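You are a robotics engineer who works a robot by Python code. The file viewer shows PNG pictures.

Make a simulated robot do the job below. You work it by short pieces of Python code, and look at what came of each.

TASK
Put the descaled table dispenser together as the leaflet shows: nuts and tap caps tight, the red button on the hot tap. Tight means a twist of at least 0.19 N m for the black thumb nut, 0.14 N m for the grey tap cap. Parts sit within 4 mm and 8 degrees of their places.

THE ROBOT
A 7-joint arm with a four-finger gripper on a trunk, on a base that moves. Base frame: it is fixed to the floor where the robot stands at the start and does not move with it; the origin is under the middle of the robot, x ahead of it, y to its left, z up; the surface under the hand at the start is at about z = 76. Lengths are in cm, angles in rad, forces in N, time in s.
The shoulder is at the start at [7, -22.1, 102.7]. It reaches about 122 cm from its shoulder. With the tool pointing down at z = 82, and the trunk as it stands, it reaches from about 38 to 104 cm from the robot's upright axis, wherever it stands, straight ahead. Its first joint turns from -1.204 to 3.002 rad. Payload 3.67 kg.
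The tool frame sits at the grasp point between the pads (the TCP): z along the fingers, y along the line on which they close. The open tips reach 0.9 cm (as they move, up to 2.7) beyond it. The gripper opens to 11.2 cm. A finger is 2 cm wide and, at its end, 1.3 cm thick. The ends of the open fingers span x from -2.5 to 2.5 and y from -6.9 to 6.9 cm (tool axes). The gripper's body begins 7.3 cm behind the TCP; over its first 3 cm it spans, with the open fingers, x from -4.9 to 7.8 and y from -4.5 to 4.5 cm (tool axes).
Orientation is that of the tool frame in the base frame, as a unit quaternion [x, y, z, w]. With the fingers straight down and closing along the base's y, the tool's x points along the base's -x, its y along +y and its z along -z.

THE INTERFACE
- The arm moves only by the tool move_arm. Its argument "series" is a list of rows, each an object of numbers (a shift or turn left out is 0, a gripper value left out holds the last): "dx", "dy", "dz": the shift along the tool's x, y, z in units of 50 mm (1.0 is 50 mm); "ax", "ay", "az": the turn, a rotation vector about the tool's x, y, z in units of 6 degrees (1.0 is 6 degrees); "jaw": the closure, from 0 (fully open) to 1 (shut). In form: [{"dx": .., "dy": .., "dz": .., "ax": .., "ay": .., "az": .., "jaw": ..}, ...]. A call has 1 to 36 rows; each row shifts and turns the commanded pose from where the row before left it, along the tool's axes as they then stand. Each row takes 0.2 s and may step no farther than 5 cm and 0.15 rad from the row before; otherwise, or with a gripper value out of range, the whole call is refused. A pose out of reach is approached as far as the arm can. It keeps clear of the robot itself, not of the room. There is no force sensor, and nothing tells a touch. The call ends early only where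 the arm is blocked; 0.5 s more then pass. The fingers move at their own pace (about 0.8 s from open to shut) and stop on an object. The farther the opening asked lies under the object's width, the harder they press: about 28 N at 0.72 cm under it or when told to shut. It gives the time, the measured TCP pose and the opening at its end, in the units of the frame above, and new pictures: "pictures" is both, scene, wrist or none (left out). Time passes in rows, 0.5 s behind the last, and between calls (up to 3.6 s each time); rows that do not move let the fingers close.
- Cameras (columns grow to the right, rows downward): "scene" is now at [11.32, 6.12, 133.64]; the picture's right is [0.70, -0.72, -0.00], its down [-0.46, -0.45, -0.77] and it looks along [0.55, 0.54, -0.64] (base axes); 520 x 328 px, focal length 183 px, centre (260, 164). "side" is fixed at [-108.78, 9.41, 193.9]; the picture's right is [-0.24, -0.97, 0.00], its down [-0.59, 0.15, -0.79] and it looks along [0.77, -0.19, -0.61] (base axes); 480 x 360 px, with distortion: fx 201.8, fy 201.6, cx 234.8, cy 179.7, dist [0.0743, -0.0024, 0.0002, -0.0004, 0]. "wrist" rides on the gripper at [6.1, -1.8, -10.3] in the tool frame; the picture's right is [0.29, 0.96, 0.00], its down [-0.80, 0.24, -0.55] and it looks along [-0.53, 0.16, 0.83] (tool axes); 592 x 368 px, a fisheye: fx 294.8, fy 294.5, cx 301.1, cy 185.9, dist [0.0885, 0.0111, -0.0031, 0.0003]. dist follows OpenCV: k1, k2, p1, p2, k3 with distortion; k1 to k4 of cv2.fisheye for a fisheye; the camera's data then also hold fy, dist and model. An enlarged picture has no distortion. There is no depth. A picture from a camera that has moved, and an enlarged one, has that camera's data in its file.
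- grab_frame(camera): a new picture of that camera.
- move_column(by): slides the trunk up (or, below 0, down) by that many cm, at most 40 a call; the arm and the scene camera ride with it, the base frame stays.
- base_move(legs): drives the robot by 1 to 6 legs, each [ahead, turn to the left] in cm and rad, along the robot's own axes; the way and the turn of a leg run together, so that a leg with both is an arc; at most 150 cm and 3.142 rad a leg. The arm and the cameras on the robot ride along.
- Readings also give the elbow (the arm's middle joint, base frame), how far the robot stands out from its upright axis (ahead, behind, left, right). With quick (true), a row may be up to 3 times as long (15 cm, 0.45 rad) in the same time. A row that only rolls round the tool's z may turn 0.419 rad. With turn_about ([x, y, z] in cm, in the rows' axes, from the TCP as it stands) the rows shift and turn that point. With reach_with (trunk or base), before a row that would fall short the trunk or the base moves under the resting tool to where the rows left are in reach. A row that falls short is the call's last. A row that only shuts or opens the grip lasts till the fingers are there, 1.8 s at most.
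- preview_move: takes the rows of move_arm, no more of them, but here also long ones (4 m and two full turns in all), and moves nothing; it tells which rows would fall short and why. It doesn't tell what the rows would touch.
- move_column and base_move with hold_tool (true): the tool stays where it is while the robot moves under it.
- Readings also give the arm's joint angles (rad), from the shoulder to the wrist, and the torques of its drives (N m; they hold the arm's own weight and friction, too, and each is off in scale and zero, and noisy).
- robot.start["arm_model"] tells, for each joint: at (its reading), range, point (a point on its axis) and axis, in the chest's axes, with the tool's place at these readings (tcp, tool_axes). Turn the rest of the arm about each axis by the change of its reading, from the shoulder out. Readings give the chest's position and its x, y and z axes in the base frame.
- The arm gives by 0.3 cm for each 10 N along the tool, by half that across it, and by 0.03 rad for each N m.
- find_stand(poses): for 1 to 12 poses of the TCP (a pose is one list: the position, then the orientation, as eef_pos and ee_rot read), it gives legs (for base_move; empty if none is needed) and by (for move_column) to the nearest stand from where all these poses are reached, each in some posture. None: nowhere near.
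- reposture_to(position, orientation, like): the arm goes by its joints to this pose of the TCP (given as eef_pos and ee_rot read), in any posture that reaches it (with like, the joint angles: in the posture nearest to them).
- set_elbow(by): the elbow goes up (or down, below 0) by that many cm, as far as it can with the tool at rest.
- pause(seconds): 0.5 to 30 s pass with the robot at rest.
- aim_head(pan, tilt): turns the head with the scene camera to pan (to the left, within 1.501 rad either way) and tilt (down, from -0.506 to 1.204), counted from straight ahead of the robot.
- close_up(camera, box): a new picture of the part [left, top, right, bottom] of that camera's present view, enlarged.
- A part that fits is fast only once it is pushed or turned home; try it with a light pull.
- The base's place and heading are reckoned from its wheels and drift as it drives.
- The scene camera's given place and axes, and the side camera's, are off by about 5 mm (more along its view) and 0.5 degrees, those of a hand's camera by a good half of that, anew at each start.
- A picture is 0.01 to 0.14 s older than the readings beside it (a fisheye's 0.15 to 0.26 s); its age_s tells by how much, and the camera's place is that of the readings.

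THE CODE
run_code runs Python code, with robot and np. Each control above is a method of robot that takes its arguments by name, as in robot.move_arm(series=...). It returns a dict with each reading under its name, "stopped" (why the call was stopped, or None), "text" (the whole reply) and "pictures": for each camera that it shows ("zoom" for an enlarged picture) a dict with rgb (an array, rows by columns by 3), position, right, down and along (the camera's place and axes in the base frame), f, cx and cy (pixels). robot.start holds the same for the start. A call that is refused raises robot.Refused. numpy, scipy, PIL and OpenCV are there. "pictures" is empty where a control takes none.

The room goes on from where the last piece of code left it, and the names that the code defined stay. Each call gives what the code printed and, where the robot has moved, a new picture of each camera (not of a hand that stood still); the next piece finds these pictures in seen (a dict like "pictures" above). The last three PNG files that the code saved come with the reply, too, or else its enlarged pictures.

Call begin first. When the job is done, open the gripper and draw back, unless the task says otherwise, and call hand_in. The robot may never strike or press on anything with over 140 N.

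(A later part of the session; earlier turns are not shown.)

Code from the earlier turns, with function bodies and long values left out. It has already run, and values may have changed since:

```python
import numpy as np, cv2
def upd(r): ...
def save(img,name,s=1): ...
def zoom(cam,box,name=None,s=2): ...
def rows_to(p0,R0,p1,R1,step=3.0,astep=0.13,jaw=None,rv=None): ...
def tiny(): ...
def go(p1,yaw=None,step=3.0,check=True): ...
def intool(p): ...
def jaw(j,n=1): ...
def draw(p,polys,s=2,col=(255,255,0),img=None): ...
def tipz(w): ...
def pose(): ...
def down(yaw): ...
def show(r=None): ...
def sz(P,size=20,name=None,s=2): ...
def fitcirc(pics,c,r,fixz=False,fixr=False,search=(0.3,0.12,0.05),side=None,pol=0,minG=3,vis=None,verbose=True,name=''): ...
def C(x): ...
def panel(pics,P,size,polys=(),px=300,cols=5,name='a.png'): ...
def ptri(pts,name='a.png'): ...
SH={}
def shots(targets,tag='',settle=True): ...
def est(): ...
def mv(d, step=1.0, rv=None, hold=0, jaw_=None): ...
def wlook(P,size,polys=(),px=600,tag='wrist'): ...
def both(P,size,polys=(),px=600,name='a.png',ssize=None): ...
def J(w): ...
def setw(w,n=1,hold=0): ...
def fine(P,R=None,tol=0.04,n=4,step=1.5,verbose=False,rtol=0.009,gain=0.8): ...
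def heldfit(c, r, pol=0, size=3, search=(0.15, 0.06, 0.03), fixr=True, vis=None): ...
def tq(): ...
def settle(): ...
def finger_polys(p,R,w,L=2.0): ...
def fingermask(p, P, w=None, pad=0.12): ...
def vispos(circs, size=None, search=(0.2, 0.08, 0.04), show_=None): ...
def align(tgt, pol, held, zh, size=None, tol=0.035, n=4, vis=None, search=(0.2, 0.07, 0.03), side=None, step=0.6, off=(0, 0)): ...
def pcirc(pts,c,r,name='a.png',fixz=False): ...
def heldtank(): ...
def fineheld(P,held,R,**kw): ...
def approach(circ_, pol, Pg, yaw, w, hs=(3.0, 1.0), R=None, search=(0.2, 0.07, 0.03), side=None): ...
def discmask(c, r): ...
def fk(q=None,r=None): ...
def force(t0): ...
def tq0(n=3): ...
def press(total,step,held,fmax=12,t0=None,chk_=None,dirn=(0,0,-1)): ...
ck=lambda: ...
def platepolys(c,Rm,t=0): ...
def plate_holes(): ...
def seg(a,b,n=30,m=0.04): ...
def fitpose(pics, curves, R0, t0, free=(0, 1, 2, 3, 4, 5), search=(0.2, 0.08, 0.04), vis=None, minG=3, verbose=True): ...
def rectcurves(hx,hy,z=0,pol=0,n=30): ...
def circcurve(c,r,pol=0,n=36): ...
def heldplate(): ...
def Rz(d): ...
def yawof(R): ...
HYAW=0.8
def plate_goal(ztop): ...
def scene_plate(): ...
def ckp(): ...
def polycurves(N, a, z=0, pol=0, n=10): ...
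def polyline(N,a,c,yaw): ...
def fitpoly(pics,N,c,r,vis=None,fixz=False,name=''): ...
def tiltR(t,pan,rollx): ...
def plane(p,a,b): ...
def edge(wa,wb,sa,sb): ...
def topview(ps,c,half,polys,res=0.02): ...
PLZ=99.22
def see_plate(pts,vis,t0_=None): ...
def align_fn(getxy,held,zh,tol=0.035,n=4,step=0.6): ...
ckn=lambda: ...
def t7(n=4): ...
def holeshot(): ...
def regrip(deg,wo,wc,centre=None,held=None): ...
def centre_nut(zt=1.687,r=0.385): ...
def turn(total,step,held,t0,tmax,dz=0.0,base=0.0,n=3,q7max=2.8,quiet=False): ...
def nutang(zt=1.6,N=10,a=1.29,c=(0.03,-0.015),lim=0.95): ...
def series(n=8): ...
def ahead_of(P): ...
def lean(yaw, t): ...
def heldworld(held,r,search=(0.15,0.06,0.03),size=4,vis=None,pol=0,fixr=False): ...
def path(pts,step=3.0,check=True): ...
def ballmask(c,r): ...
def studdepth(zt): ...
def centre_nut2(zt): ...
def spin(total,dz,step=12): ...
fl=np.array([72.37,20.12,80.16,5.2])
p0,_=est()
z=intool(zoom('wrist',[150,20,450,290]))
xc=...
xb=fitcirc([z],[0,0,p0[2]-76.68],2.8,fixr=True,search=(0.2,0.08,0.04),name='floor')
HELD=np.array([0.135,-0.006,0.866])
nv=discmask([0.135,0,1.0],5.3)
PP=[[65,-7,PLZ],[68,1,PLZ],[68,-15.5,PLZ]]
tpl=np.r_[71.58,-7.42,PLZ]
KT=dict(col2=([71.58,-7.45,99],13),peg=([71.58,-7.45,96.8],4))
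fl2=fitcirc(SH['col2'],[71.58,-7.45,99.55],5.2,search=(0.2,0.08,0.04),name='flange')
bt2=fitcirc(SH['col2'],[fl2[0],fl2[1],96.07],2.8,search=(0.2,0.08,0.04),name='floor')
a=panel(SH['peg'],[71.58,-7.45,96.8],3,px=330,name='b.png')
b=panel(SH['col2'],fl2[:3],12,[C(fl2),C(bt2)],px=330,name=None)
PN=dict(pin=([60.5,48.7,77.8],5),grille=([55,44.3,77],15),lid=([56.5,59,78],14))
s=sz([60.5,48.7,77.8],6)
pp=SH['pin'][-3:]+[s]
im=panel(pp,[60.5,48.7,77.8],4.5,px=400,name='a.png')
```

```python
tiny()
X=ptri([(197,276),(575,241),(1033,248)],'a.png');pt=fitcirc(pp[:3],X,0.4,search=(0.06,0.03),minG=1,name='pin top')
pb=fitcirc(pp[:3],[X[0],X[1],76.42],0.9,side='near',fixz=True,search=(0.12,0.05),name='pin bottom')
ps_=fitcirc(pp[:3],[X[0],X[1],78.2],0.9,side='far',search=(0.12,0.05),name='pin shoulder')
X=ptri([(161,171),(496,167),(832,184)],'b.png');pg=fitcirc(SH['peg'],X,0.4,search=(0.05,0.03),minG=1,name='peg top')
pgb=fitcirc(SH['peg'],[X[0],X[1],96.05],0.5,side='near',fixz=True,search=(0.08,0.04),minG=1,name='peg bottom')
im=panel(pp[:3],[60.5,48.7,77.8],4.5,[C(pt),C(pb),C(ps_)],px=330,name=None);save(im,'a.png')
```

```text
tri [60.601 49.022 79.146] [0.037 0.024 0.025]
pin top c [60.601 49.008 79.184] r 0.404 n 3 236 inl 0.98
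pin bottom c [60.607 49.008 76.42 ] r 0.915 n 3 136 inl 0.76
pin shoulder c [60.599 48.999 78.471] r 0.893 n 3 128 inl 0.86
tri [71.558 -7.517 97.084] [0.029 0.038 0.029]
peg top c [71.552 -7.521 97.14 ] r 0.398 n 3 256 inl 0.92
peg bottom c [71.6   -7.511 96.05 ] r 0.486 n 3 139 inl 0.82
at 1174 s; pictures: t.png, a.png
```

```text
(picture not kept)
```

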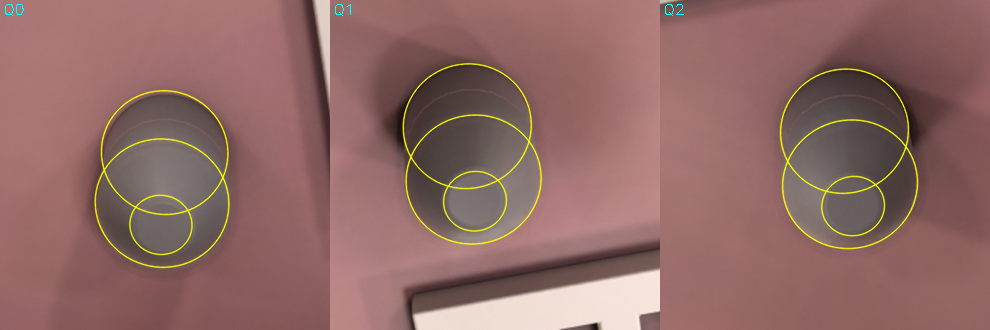

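```python
tiny();pt=np.array([60.60,49.01,79.18,0.404]);pbb=np.array([60.60,49.01,76.42,0.905])
go([60.6,49.01,86],0);p,R=approach(pbb,0,[60.6,49.01,80.33],0,2.6,hs=(3,1.2),side='near',search=(0.15,0.07,0.03))
setw(0.7,5,2);show();p0,_=est();mv([0,0,3],0.5);settle()
xp,z=heldfit([0,0,p0[2]-79.18],0.404,size=4,fixr=False,search=(0.1,0.05,0.03));print(xp)
xq=fitcirc([z],[0,0,p0[2]-76.42],0.905,fixz=True,fixr=True,side='near',vis=fingermask,search=(0.1,0.05))
s=sz(pose()[0]-[0,0,3],10)
save(np.hstack([draw(z,[C(xp),C(xq)],0.8),cv2.resize(s['rgb'],(751,474))]),'a.png')
```

```text
fine 1 err [-0.057 -0.044 -0.1  ] rot [ 1.735 -1.623  2.119]
vispos [[60.625 49.078 83.414]] reading [60.696 49.047 83.414]
vispos [[60.557 48.974 81.561]] reading [60.506 48.898 81.561]
vispos [[60.645 49.056 80.283]] reading [60.69  49.058 80.283]
at [60.645 49.056 80.283] err [-0.045 -0.046  0.047] [55.2   8.78 15.12 -8.92 -0.01 -0.31  0.  ]
t 1183.2 T [60.751 48.934 80.4  ] yaw -0.1 z [-0.002  0.    -1.   ] w 1.41 q [ 2.168  0.     0.906  1.758 -0.956 -0.92   1.703] stop None
[-0.039  0.008  1.171  0.405]
 c [-0.023 -0.003  3.931] r 0.905 n 1 16 inl 1.00
at 1185 s; pictures: scene, wrist, side, t.png, a.png
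```

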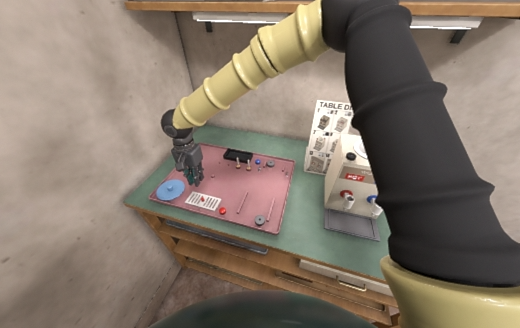

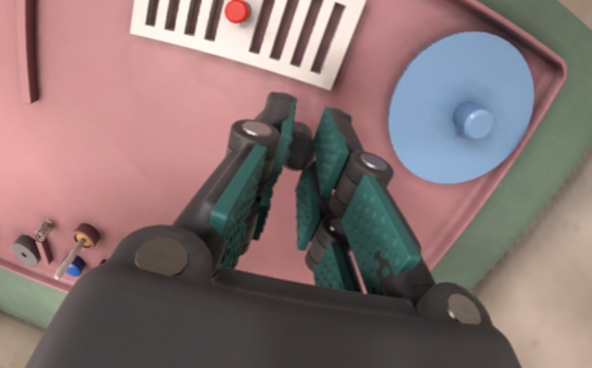

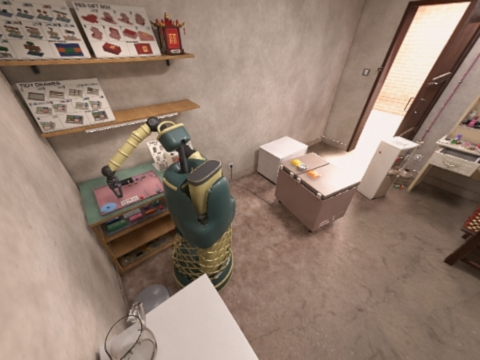

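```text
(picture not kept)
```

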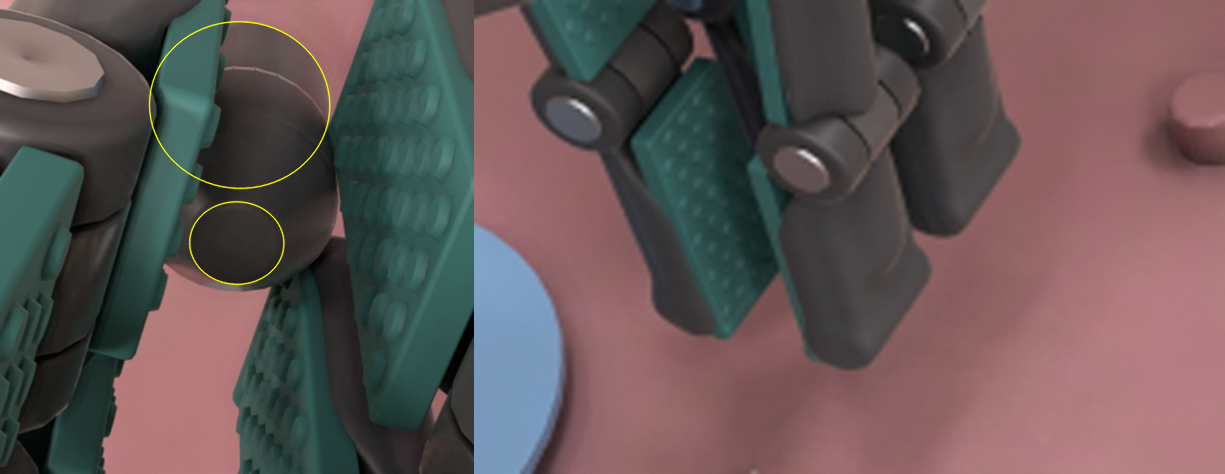

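```python
tiny();HELD=np.array([-0.025,0,3.93]);FL2=np.array([71.555,-7.525,99.6,5.19])
go([62,40,95],0);go([70,10,106.5],0);go([71.55,-7.52,106.5],0);fineheld([71.555,-7.525,100],HELD,down(0),tol=0.1,n=1)
settle();z=wlook([71.55,-7.52,97.1],3);pg1=fitcirc([z],[71.55,-7.52,97.12],0.4,fixz=True,fixr=True,search=(0.12,0.05,0.03),minG=1,vis=lambda p,P:P[:,0]<71.7,name='peg')
z2=wlook(FL2[:3],12);f=fitcirc([z2],FL2[:3],FL2[3],fixz=True,fixr=True,search=(0.15,0.07,0.03),vis=lambda p,P:fingermask(p,P)&(P[:,0]<74),name='flange')
a=np.hstack([panel([z],pg1[:3],3,[C(pg1)],px=350,name=None),panel([z2],FL2[:3],12,[C(f)],px=350,name=None)])
z,f=align(FL2,0,HELD,97.45,vis=lambda p,P:fingermask(p,P)&(P[:,0]<74),search=(0.15,0.07,0.03),tol=0.04)
save(a,'a.png')
```

```text
fine 1 err [-0.17  -0.033 -0.059] rot [ 2.866 -2.76   2.637]
peg c [71.602 -7.46  97.12 ] r 0.400 n 1 48 inl 1.00
flange c [71.597 -7.431 99.6  ] r 5.190 n 1 50 inl 1.00
  align [71.599 -7.45 ] e [-0.106  0.015 -2.596]
  align [71.613 -7.551] e [ 0.081  0.071 -0.013]
  align [71.561 -7.464] e [-0.038  0.016  0.167]
  align [71.48  -7.416] e [ 0.026 -0.065 -0.08 ]
  align [71.555 -7.53 ] e [-0.015 -0.015 -0.054]
at 1198 s; pictures: scene, wrist, side, t.png, a.png
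```

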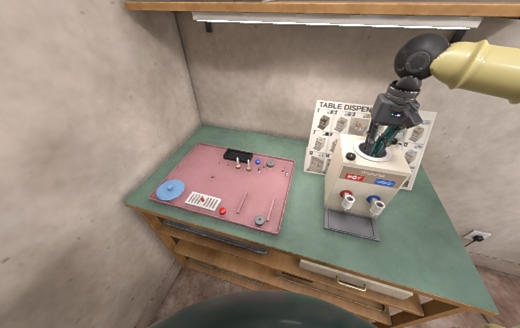

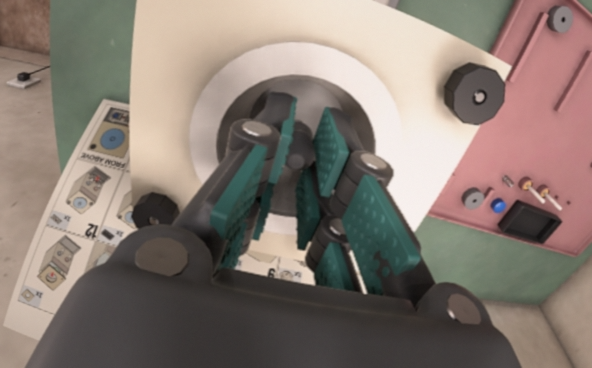

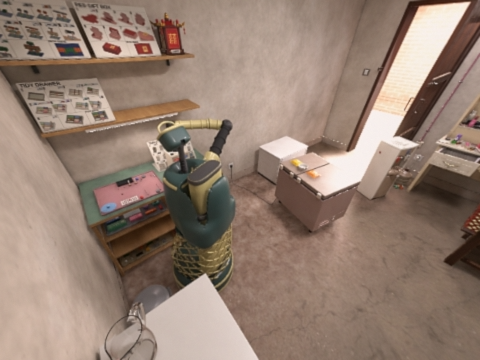

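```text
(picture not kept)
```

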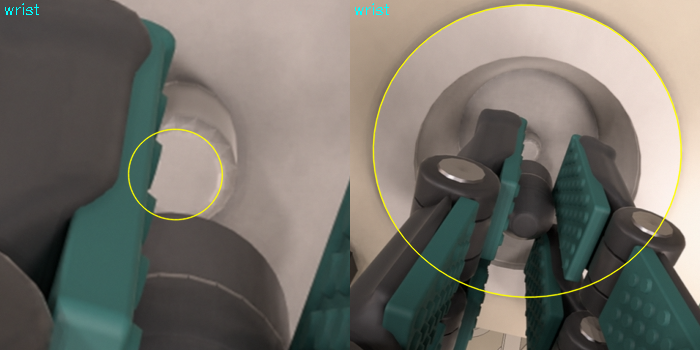

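```python
tiny();ckq=lambda:heldfit([-0.039,0.008,1.171],0.405,size=4,fixr=False,search=(0.1,0.05,0.03))[0][:2]
t0,lag=press(1.05,0.15,HELD,fmax=3,chk_=ckq)
```

```text
cmd 0.15 [71.593 -7.453 97.401] lag 0.04 F [0.3 0.1 0.3] [-0.042 -0.003]
  cmd 0.30 [71.549 -7.486 97.288] lag 0.08 F [0.2 0.  0.2] [-0.042 -0.004]
  cmd 0.45 [71.633 -7.617 97.08 ] lag 0.02 F [ 0.9 -0.1 -0.3] [-0.042 -0.002]
  cmd 0.60 [71.503 -7.594 96.916] lag 0.01 F [ 0.5  0.6 -0.2] [-0.041 -0.001]
  cmd 0.75 [71.632 -7.566 96.962] lag 0.20 F [ 1.1 -0.6  2.2] [-0.041 -0.002]
  cmd 0.90 [71.632 -7.543 96.916] lag 0.31 F [ 1.  -1.1  1.8] [-0.042 -0.003]
at 1203 s; pictures: scene, wrist, side, t.png
```

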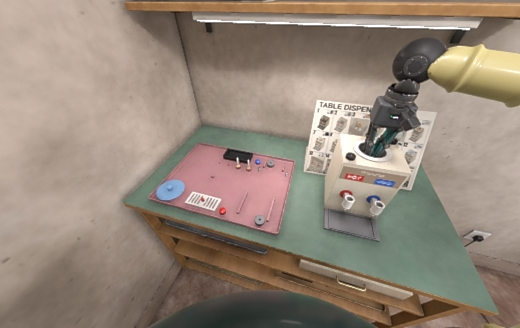

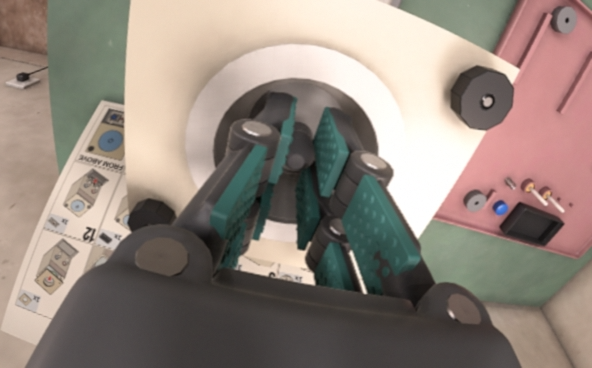

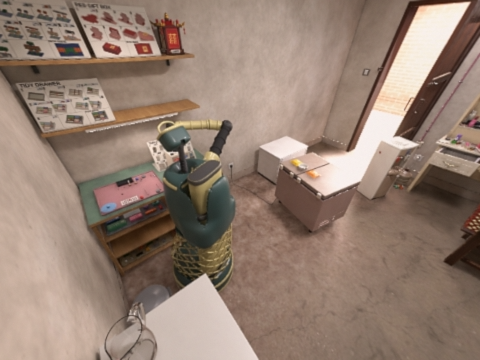

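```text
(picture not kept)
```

```python
tiny();t0,lag=press(0.6,0.12,HELD,fmax=7,t0=t0,chk_=ckq)
z=wlook([71.55,-7.52,97.5],9);im=panel([z],[71.55,-7.52,97.5],9,px=500,name=None);save(255*(im/255.)**0.6,'a.png')
```

```text
cmd 0.12 [71.649 -7.453 96.733] lag -0.06 F [ 1.1 -2.   4.6] [-0.041  0.   ]
  cmd 0.24 [71.673 -7.534 96.672] lag -0.00 F [ 0.6 -2.   5.8] [-0.041 -0.   ]
  cmd 0.36 [71.547 -7.477 96.581] lag 0.03 F [2.9 0.8 8.9] [-0.041  0.   ]
at 1204 s; pictures: scene, wrist, side, t.png, a.png
```

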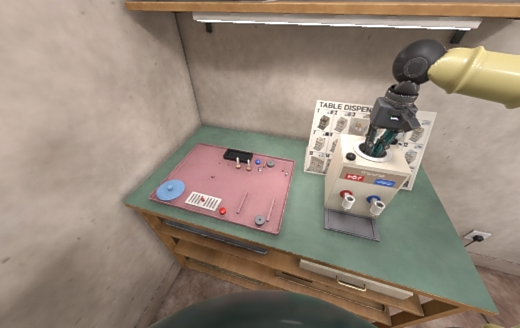

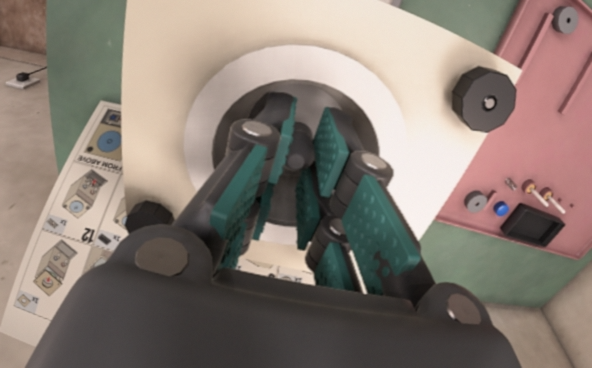

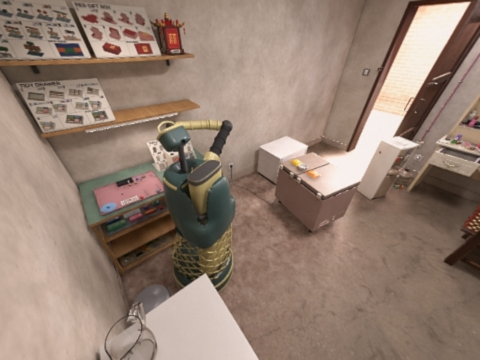

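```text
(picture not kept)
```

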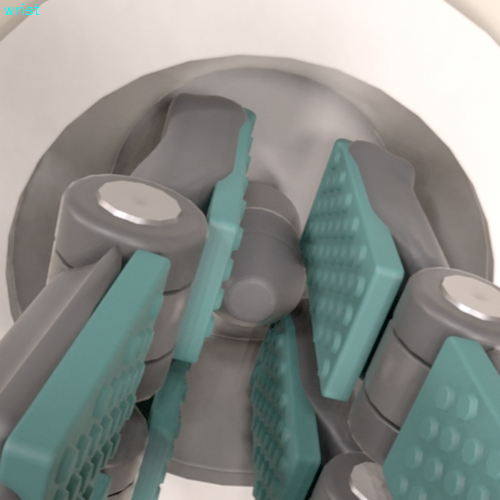

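```python
tiny();t0,lag=press(0.6,0.15,HELD,fmax=13,t0=t0,chk_=ckq)
F=force(t0);mv([0,0,max(0,F[2])*0.03],0.15);print(force(t0));setw(1.95,2,1);mv([0,0,3.5],0.7);settle();setw(3.6);settle()
z=wlook([71.55,-7.52,98],5);p1=fitcirc([z],[71.555,-7.525,99.1],0.404,fixr=True,fixz=True,search=(0.2,0.07,0.03),minG=1,name='top')
z2=wlook(FL2[:3],12);f=fitcirc([z2],FL2[:3],FL2[3],fixz=True,fixr=True,search=(0.15,0.07,0.03),vis=lambda p,P:fingermask(p,P)&(P[:,0]<74),name='flange')
def zfrom(z,pt_,axy):
    o=z['position'];d=pt_[:3]-o;k=((axy-o[:2])@d[:2])/(d[:2]@d[:2]);return o[2]+k*d[2]
print('pin top z',zfrom(z,p1,f[:2]))
im=panel([z],[71.55,-7.52,98],5,[C(p1)],px=450,name=None);save(255*(im/255.)**0.7,'a.png')
```

```text
cmd 0.15 [71.564 -7.491 96.479] lag 0.05 F [ 2.6 -1.5 11.3] [-0.041  0.003]
  cmd 0.30 [71.603 -7.527 96.393] lag 0.11 F [ 2.6 -2.2  8.2] [-0.04   0.003]
  cmd 0.45 [71.46  -7.594 96.232] lag 0.10 F [ 2.3 -2.   8.7] [-0.039  0.004]
  cmd 0.60 [71.572 -7.459 96.172] lag 0.19 F [ 1.3  0.3 10. ] [-0.039  0.005]
[0.224 0.481 1.84 ]
top c [71.384 -7.578 99.1  ] r 0.404 n 1 87 inl 1.00
flange c [71.475 -7.567 99.6  ] r 5.190 n 1 38 inl 0.97
pin top z 98.88866427212236
at 1212 s; pictures: scene, wrist, side, t.png, a.png
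```

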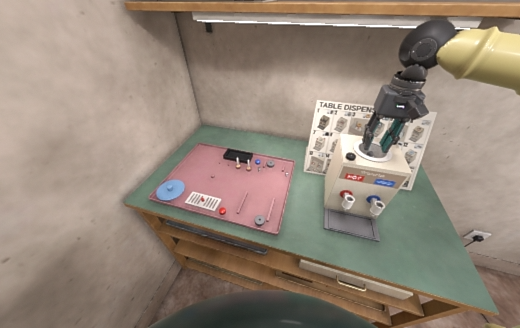

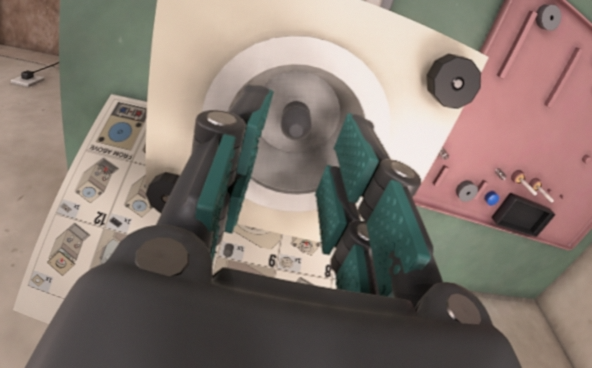

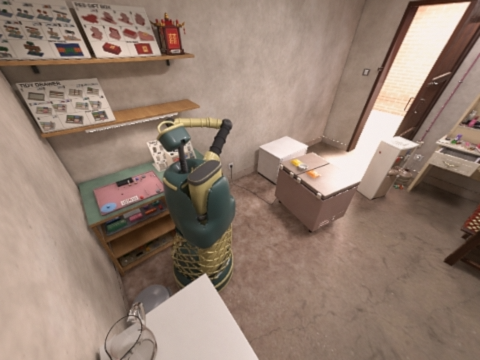

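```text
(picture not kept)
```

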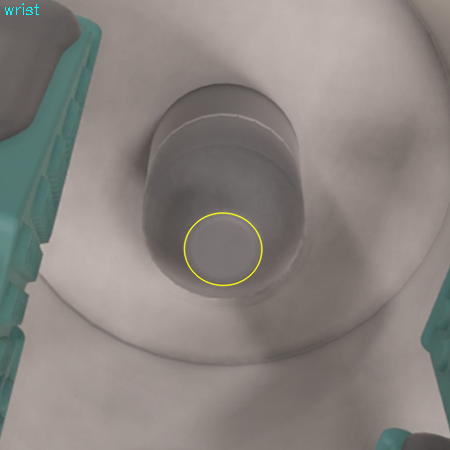

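```python
tiny();jaw(0.99);TIP=np.array([0,0,tipz(0.15)])
z,f=align(FL2,0,TIP,99.2,vis=lambda p,P:fingermask(p,P)&(P[:,0]<74),search=(0.15,0.07,0.03),tol=0.06,n=3)
t0,lag=press(1.35,0.15,TIP,fmax=17);mv([0,0,1],0.3);mv([0,0,2.5],1);setw(3.6);settle()
z=wlook([71.55,-7.52,98],5);p1=fitcirc([z],[71.555,-7.525,98.85],0.404,fixr=True,fixz=True,search=(0.2,0.07,0.03),minG=1,name='top')
z2=wlook(FL2[:3],12);f=fitcirc([z2],FL2[:3],FL2[3],fixz=True,fixr=True,search=(0.15,0.07,0.03),vis=lambda p,P:fingermask(p,P)&(P[:,0]<74),name='flange')
print('pin top z',zfrom(z,p1,f[:2]))
lp=SH['lid'][-3:]+SH['lid'][:2];ld=fitcirc(lp,[56.6,58.7,77.5],5.15,search=(0.5,0.2,0.08,0.04),name='lid')
s=sz(ld[:3],18);s['tag']='scene';panel(lp[:3]+[s],ld[:3],13,[C(ld)],px=420,name='a.png');
```

```text
align [71.602 -7.539] e [-0.075  0.013 -1.721]
  align [71.59  -7.539] e [ 0.1   -0.043 -0.06 ]
  align [71.597 -7.553] e [-0.029 -0.011 -0.071]
  cmd 0.15 [71.58  -7.527 99.121] lag 0.00 F [ 0.3  0.1 -0.2] 
  cmd 0.30 [71.589 -7.589 98.981] lag 0.01 F [0.1 0.4 1. ] 
  cmd 0.45 [71.658 -7.542 98.783] lag -0.04 F [-0.1  0.4  0.3] 
  cmd 0.60 [71.489 -7.637 98.783] lag 0.11 F [-0.6  0.9  3.9] 
  cmd 0.75 [71.505 -7.673 98.753] lag 0.23 F [-1.1  0.9  7.3] 
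  cmd 0.90 [71.569 -7.536 98.699] lag 0.33 F [-0.7  0.5 13.4] 
  cmd 1.05 [71.571 -7.522 98.681] lag 0.46 F [ 0.8 -2.8 16.9] 
  cmd 1.20 [71.57  -7.522 98.669] lag 0.60 F [-0.2 -0.4 17.2] 
top c [71.638 -7.525 98.85 ] r 0.404 n 1 88 inl 0.98
flange c [71.582 -7.531 99.6  ] r 5.190 n 1 40 inl 1.00
pin top z 98.98458995208168
lid c [56.679 59.15  77.225] r 5.220 n 5 362 inl 0.70
at 1225 s; pictures: scene, wrist, side, t.png, a.png
```

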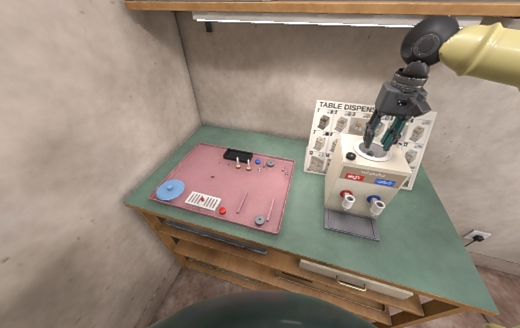

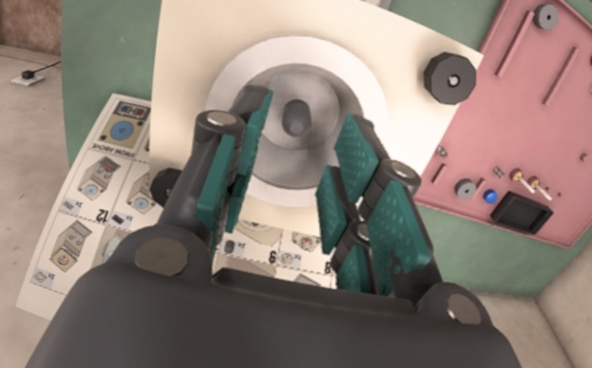

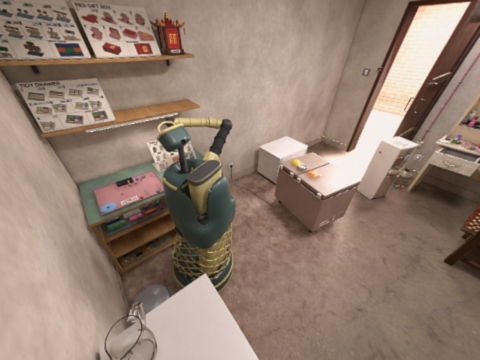

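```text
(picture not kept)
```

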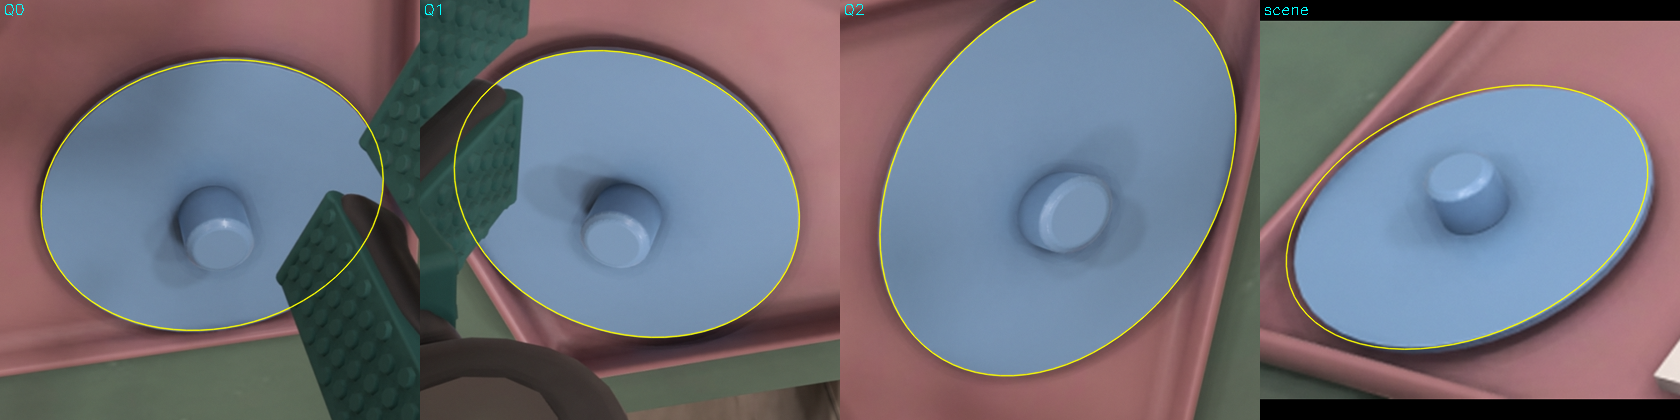

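```python
tiny();X=ptri([(219,244),(616,240),(1075,211)],'a.png');kn=fitcirc(lp[:3],X,0.85,search=(0.12,0.05),minG=1,name='knob top');kb=fitcirc(lp[:3],[ld[0],ld[1],ld[2]],1.1,fixz=True,side='near',search=(0.15,0.06),minG=1,name='knob base')
setw(11.2);KT=dict(col3=([71.56,-7.52,99],13),pin3=([71.56,-7.52,98],5))
for i,y in enumerate((0,90,180)):
    go([71.6,-7.4,104.5],y);o=shots(KT,'M%d'%i)
p3=fitcirc(SH['pin3'],[71.56,-7.52,98.85],0.404,search=(0.15,0.06,0.03),minG=1,name='pin top');f3=fitcirc(SH['col3'],FL2[:3],5.19,search=(0.15,0.06,0.03),name='flange');b3=fitcirc(SH['col3'],[71.55,-7.52,96.05],2.82,search=(0.15,0.06,0.03),name='floor')
print('top above floor',p3[2]-b3[2],'pin length',79.184-76.42)
go([68,5,106],90);go([58,52,92],0)
```

```text
tri [56.633 59.21  78.742] [0.064 0.01  0.055]
knob top c [56.643 59.188 78.734] r 0.945 n 3 198 inl 0.69
knob base c [56.653 59.324 77.225] r 1.100 n 3 118 inl 0.64
pin top c [71.63  -7.574 98.962] r 0.377 n 3 217 inl 0.95
flange c [71.574 -7.419 99.233] r 5.261 n 3 210 inl 0.83
floor c [71.624 -7.553 96.026] r 2.846 n 3 229 inl 0.65
top above floor 2.936050387561238 pin length 2.763999999999996
at 1241 s; pictures: scene, wrist, side, t.png
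```

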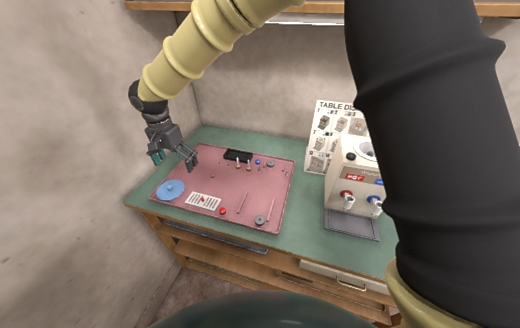

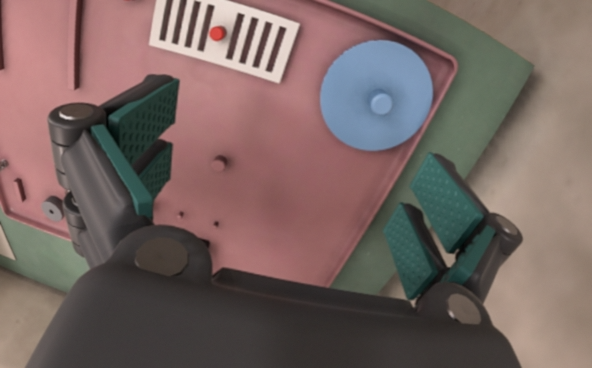

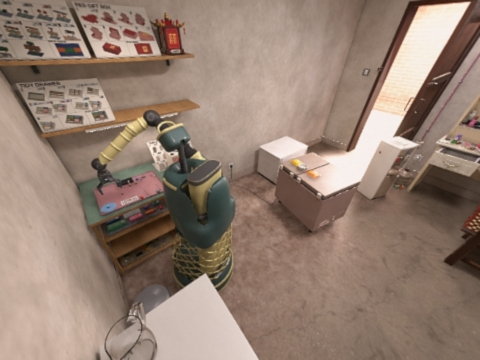

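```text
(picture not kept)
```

```python
tiny();ld=np.array([56.66,59.16,77.25,5.21])
go([56.66,59.16,86],0);p,R=approach(ld,0,[56.66,59.16,80.17],0,3.4,hs=(3,1.2),search=(0.15,0.07,0.03))
setw(1.2,5,2);show();p0,_=est();mv([0,-0.1,1.0],0.25);mv([0,0,3],0.6);settle()
z=intool(zoom('wrist',[170,20,430,260]));xl=fitcirc([z],[0,0,p0[2]-77.25],5.21,fixr=True,fixz=True,vis=lambda p,P:fingermask(p,P)&(P[:,0]>-2),search=(0.2,0.08,0.04),name='lid')
s=sz(pose()[0]-[0,0,3],18)
save(np.hstack([draw(z,[C(xl)],0.8),cv2.resize(s['rgb'],(751,474))]),'a.png')
```

```text
fine 2 err [-0.143  0.045 -0.116] rot [-1.14   2.94  -2.483]
vispos [[56.713 59.214 83.27 ]] reading [56.802 59.125 83.27 ]
vispos [[56.705 59.097 81.365]] reading [56.743 59.079 81.365]
vispos [[56.661 59.12  80.14 ]] reading [56.661 59.093 80.14 ]
at [56.661 59.12  80.14 ] err [-0.001  0.04   0.03 ] [ 50.23  16.37  10.49 -11.71   0.03  -0.36  -0.09]
t 1250.3 T [56.614 59.031 80.13 ] yaw 0.3 z [ 0.002 -0.    -1.   ] w 1.8 q [ 2.243 -0.272  0.819  1.564 -0.651 -0.857  1.566] stop None
lid c [ 0.068 -0.014  2.881] r 5.210 n 1 46 inl 0.98
at 1253 s; pictures: scene, wrist, side, t.png, a.png
```

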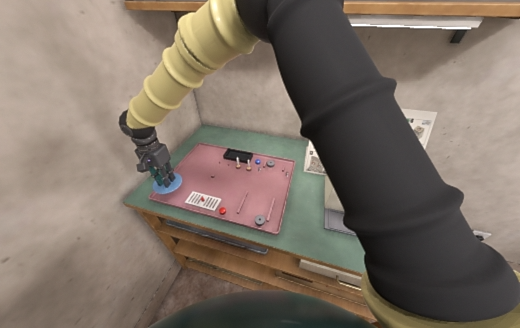

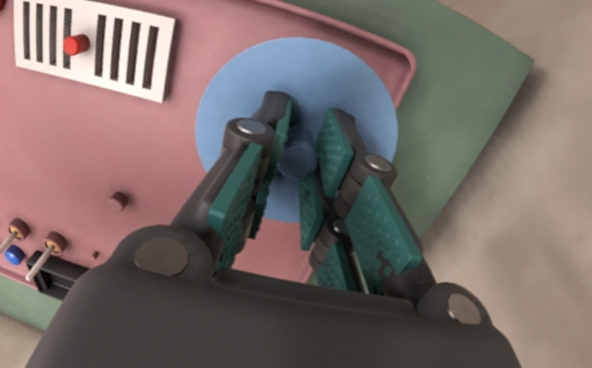

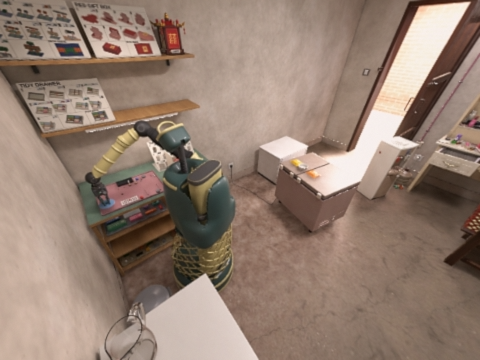

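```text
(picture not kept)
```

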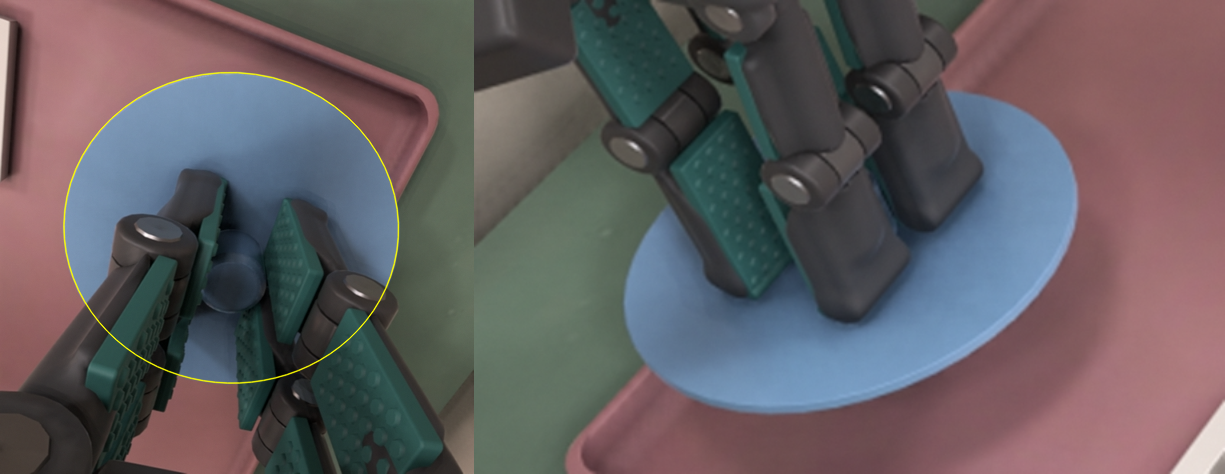

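```python
tiny();HELD=np.array([0.05,-0.014,3.71])
go([60,45,96],0);go([70,12,106.5],0);go([71.6,-0.5,106],0);settle();nv=discmask([0.05,0,2.9],5.3)
z2=wlook(FL2[:3],12);f=fitcirc([z2],FL2[:3],FL2[3],fixz=True,fixr=True,search=(0.15,0.07,0.03),vis=nv,name='flange')
PP=[[64.5,-7,PLZ],[68,-15.5,PLZ]];tpl,zs=see_plate(PP,nv,np.r_[71.58,-7.45,PLZ]);OFFS=f[:2]-tpl[:2];print(OFFS)
a=np.hstack([panel([z2],FL2[:3],12,[C(f)],px=400,name=None)]+[panel([q],P,12,platepolys(tpl,Rz(HYAW)),px=400,name=None) for q,P in zip(zs,PP)])
go([71.6,-7.52,105.5],0);align_fn(lambda:see_plate(PP,nv,tpl)[0][:2]+OFFS,HELD,99.95,tol=0.045,n=4,step=0.7)
t0,lag=press(1.5,0.15,HELD,fmax=6);save(a,'a.png')
```

```text
flange c [71.563 -7.53  99.6  ] r 5.190 n 1 58 inl 1.00
pose [71.461 -7.529 99.22 ] n 144 inl 0.79
[ 0.102 -0.   ]
pose [71.569 -7.498 99.22 ] n 203 inl 0.56
  align [71.671 -7.498] e [ 0.078  0.015 -1.672]
pose [71.485 -7.59  99.22 ] n 196 inl 0.68
  align [71.587 -7.59 ] e [ 0.009 -0.087 -0.157]
pose [71.536 -7.444 99.22 ] n 200 inl 0.70
  align [71.638 -7.444] e [-0.028 -0.031 -0.003]
  cmd 0.15 [71.552 -7.523 99.879] lag 0.07 F [-0.6 -0.2  0.1] 
  cmd 0.30 [71.594 -7.407 99.753] lag 0.09 F [-0.4 -0.5  2.1] 
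  cmd 0.45 [71.541 -7.445 99.523] lag 0.01 F [ 0.2  0.1 -0. ] 
  cmd 0.60 [71.606 -7.453 99.445] lag 0.08 F [-0.   0.1  0.2] 
  cmd 0.75 [71.593 -7.421 99.282] lag 0.07 F [-0.  -0.3  0.3] 
  cmd 0.90 [71.569 -7.527 99.155] lag 0.09 F [-0.4  0.7 -0.8] 
  cmd 1.05 [71.548 -7.64  98.971] lag 0.06 F [-0.6  0.2  0.5] 
  cmd 1.20 [71.544 -7.618 98.972] lag 0.21 F [ 0.  -0.5  4.1] 
  cmd 1.35 [71.541 -7.605 98.968] lag 0.36 F [ 0.7 -2.2 11. ]
at 1273 s; pictures: scene, wrist, side, t.png, a.png
```

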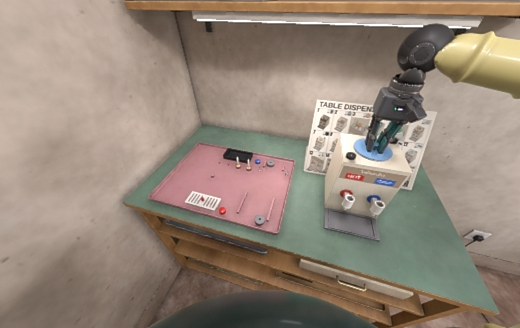

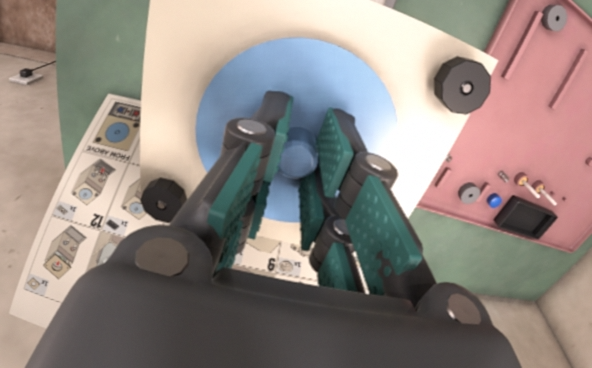

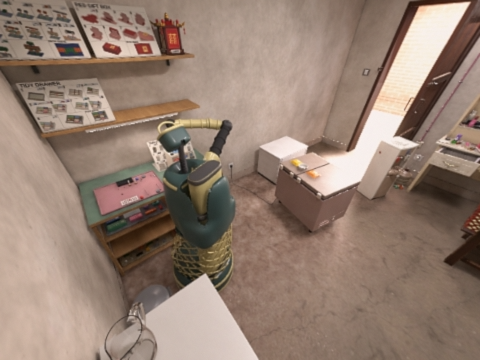

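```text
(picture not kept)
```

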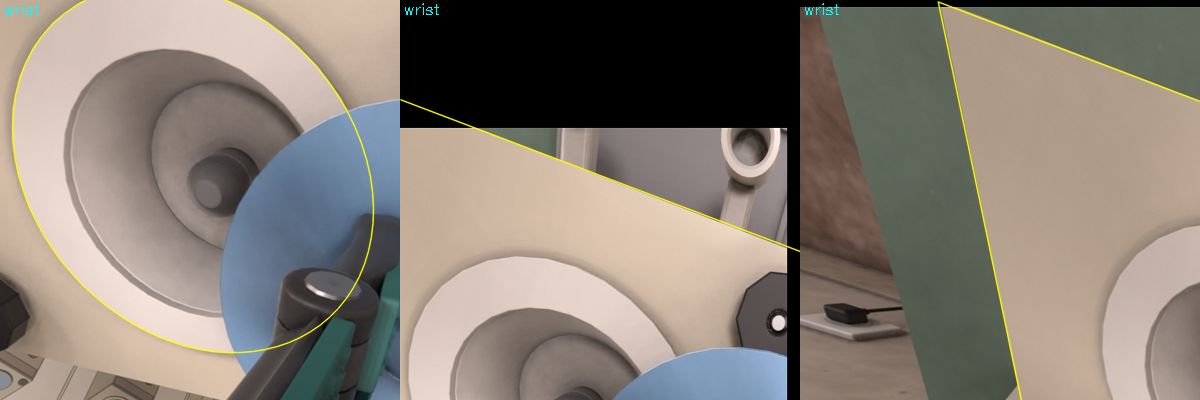

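```python
tiny();press(0.3,0.15,HELD,fmax=18,t0=t0);mv([0,0,0.62],0.2);setw(3.6,3,1);mv([0,0,3],1);go([70,10,105],0);setw(11.2)
s=sz([70,-7.5,99.5],22,'b.png',1.5)
DT=dict(drip=([82.6,41,78],18))
for i,(P,y) in enumerate([([78,41,92],0),([82,37,92],80),([80,41,92],170),([82,45,92],-70)]):
    go(P,y);o=shots(DT,'D%d'%i);print(list(o))
dp=SH['drip'][-4:];im=panel(dp,[82.6,41,78],17,px=560,cols=2,name='a.png');save(255*(im/255.)**0.55,'a.png')
```

```text
cmd 0.15 [71.543 -7.606 98.969] lag 0.15 F [ 1.  -2.4 14.6] 
  cmd 0.30 [71.496 -7.539 98.895] lag 0.23 F [ 0.9 -2.6 13.9] 
['drip']
['drip']
['drip']
['drip']
at 1298 s; pictures: scene, wrist, side, t.png, b.png, a.png
```

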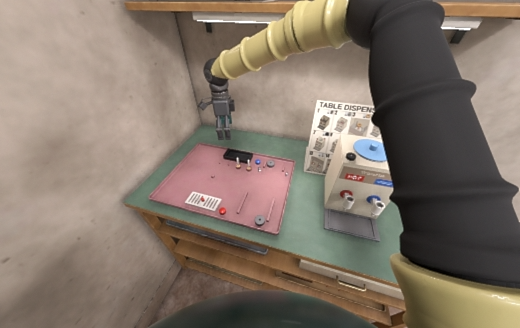

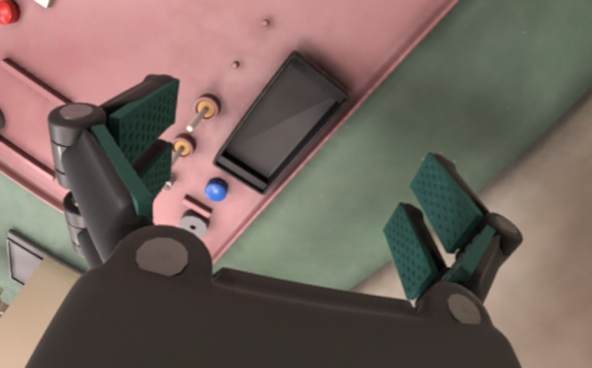

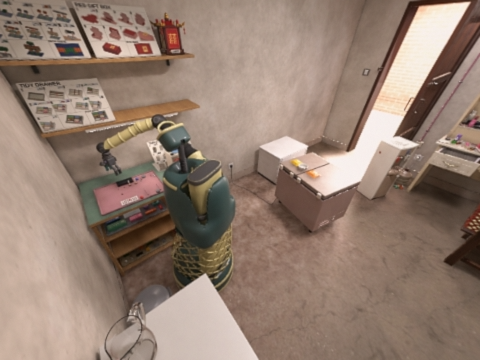

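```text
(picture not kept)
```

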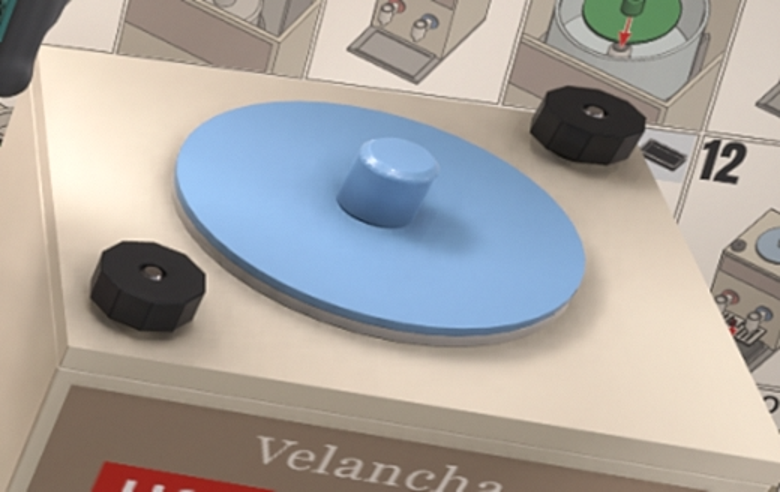

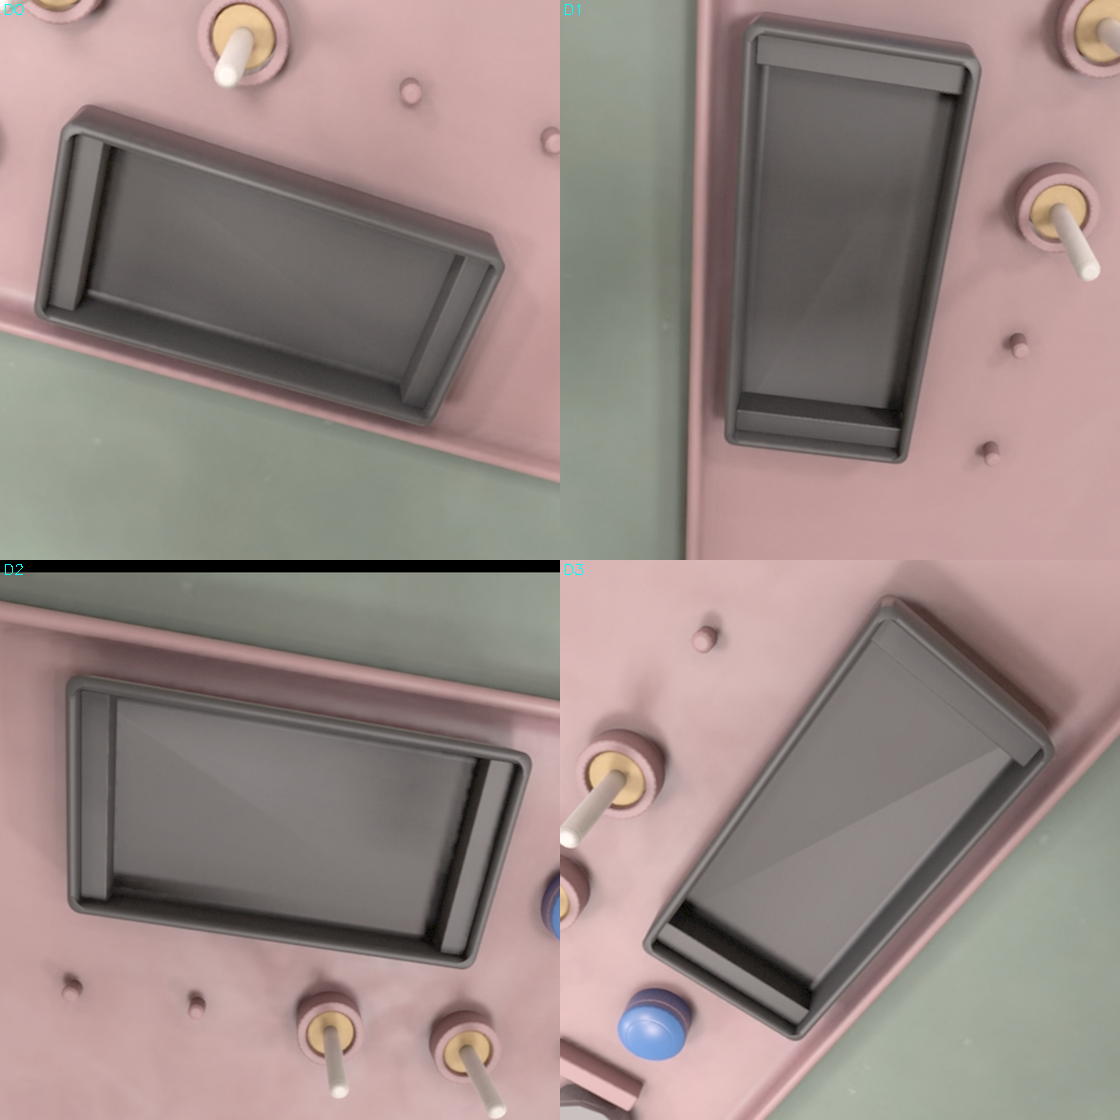

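```python
tiny();n='a.png'
dFR=ptri([(62,125),(982,60),(472,970),(641,945)],n);dFL=ptri([(505,265),(906,464),(68,910),(888,605)],n);dBL=ptri([(430,425),(724,442),(66,680),(1056,750)],n);dBR=ptri([(35,315),(746,27),(532,758),(797,1042)],n)
print('ledge');ptri([(101,140),(958,93),(441,950),(681,925)],n);ptri([(73,310),(758,63),(490,758),(806,1001)],n)
print('blue',ptri([(654,1030),(2,2)][:1]+[(654,1030)],n) if 0 else '')
BT=dict(bay2=([60.5,-7.5,77],21),tapH=([60,-3.5,89],7),tapC=([60.1,-11.5,89],7))
go([70,25,100],0)
for i,(P,R) in enumerate([([52,4,96],down(-10)),([53,-8,97],down(5)),([56,-12,104],down(90)),([57,2,104],down(-70))]):
    go(P,[-10,5,90,-70][i]);o=shots(BT,'B%d'%i);show();print(list(o))
bp=SH['bay2'];panel(bp,[60.5,-7.5,77],22,px=560,cols=2,name='b.png');
```

```text
tri [79.594 34.299 78.514] [0.169 0.059 0.031 0.125]
tri [79.852 47.177 78.605] [0.115 0.131 0.123 0.037]
tri [85.873 47.084 78.484] [0.076 0.052 0.118 0.101]
tri [85.629 34.23  78.503] [0.087 0.046 0.067 0.048]
ledge
tri [80.042 35.293 77.866] [0.144 0.1   0.103 0.228]
tri [85.393 35.211 77.67 ] [0.226 0.043 0.105 0.266]
blue 
PREVIEW: would fall short: row 10 (row 10: joint 4 at its end (1 is at the shoulder); short by 2.7 cm and 0.017 rad; the last pose is in reach with the trunk moved by -5.0 cm; with reach_with the robot looks for a place from which the rows are in reach)
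Traceback (most recent call last):
  File "code120", line 9, in <module>
    go(P,[-10,5,90,-70][i]);o=shots(BT,'B%d'%i);show();print(list(o))
    ~~^^^^^^^^^^^^^^^^^^^^^
  File "code16", line 25, in go
    if check and not chk(rows): raise RuntimeError('preview')
                                ^^^^^^^^^^^^^^^^^^^^^^^^^^^^^
RuntimeError: preview
at 1301 s; pictures: scene, wrist, side, t.png
```

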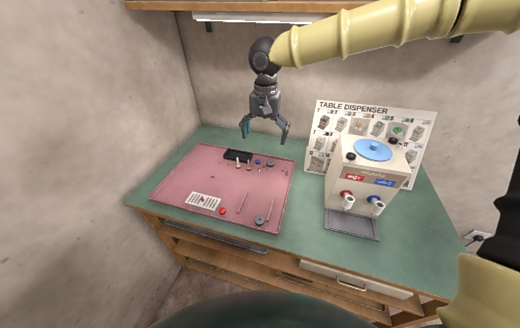

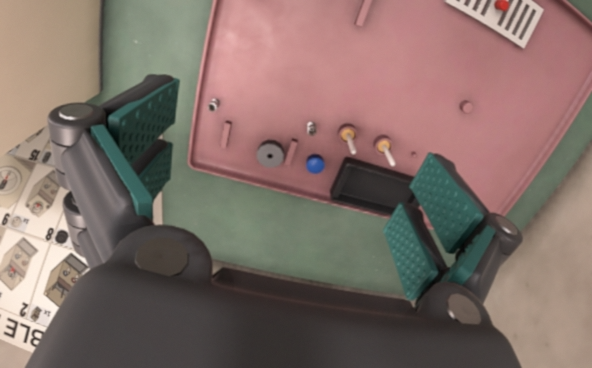

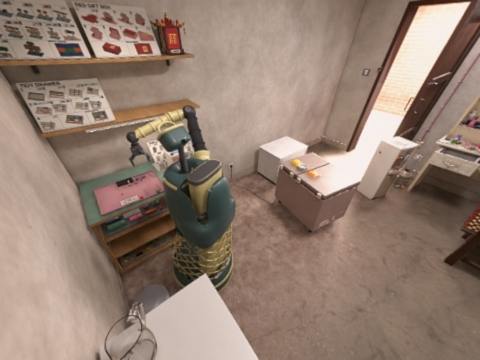

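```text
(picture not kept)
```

```python
tiny();go([70,25,100],0)
r=upd(robot.base_move(legs=[[-10,0]]));print(r['stopped'],r['robot x, y, heading']);show()
r=upd(robot.move_column(by=14,hold_tool=True));print(r['stopped'],r['chest position'],r['elbow']);show()
r=upd(robot.aim_head(pan=-0.25,tilt=0.8))
def reach(P,R):
    p0,R0=pose();rows=rows_to(p0,R0,P,R,step=12,astep=0.4);return robot.preview_move(series=rows)['text'][:230]
print(reach([82.7,40.7,80],down(0)));print(reach([59,-7.5,82.5],lean(180,40)));print(reach([59,-7.5,82.5],lean(0,-40)));print(reach([55,44,81],lean(0,-40)));print(reach([58.6,-11.5,93],down(0)))
```

```text
None [-3.76, 4.68, 0.785]
t 1302.6 T [60.571 21.511 99.89 ] yaw -0.2 z [-0.001 -0.004 -1.   ] w 11.19 q [ 2.389  0.559  0.967  1.967 -0.962 -1.267  1.471] stop None
None [-3.08, 4.61, 116.63] [60.57, 3.42, 143.95]
t 1305.3 T [60.65  21.542 99.97 ] yaw -0.2 z [-0.003 -0.005 -1.   ] w 11.19 q [ 2.25   0.522  0.864  2.039 -1.138 -1.068  1.566] stop None
every row is in reach
would fall short: row 6, 7, 8 (row 6: joint 4 at its end (1 is at the shoulder); short by 3.2 cm and 0.297 rad; the last pose is in reach with the trunk moved by 5.0 cm; with reach_with the robot looks for a place from which the r
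would fall short: row 3 (row 3: joint 4 at its end (1 is at the shoulder); short by 7.0 cm and 0.14 rad; the last pose is in reach with the trunk moved by 5.0 cm; with reach_with the robot looks for a place from which the rows are
every row is in reach
every row is in reach
at 1306 s; pictures: scene, wrist, side, t.png
```

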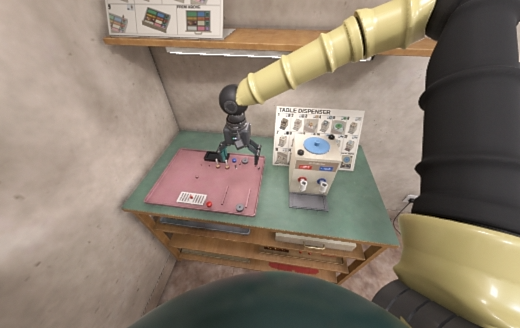

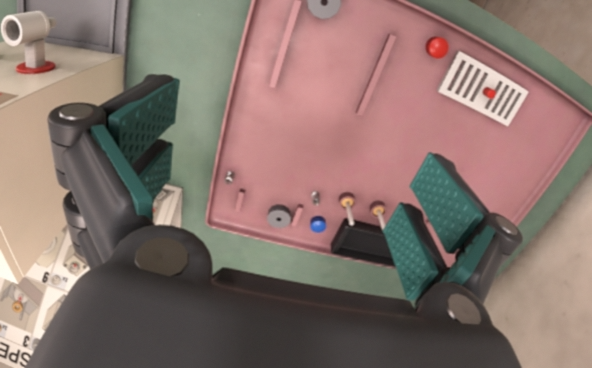

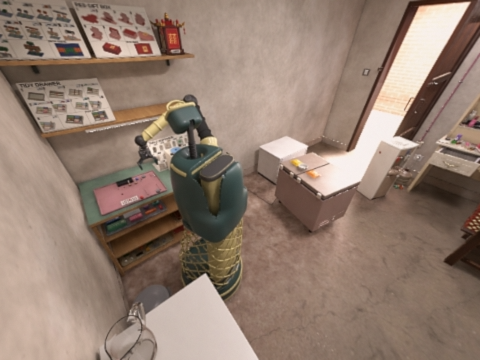

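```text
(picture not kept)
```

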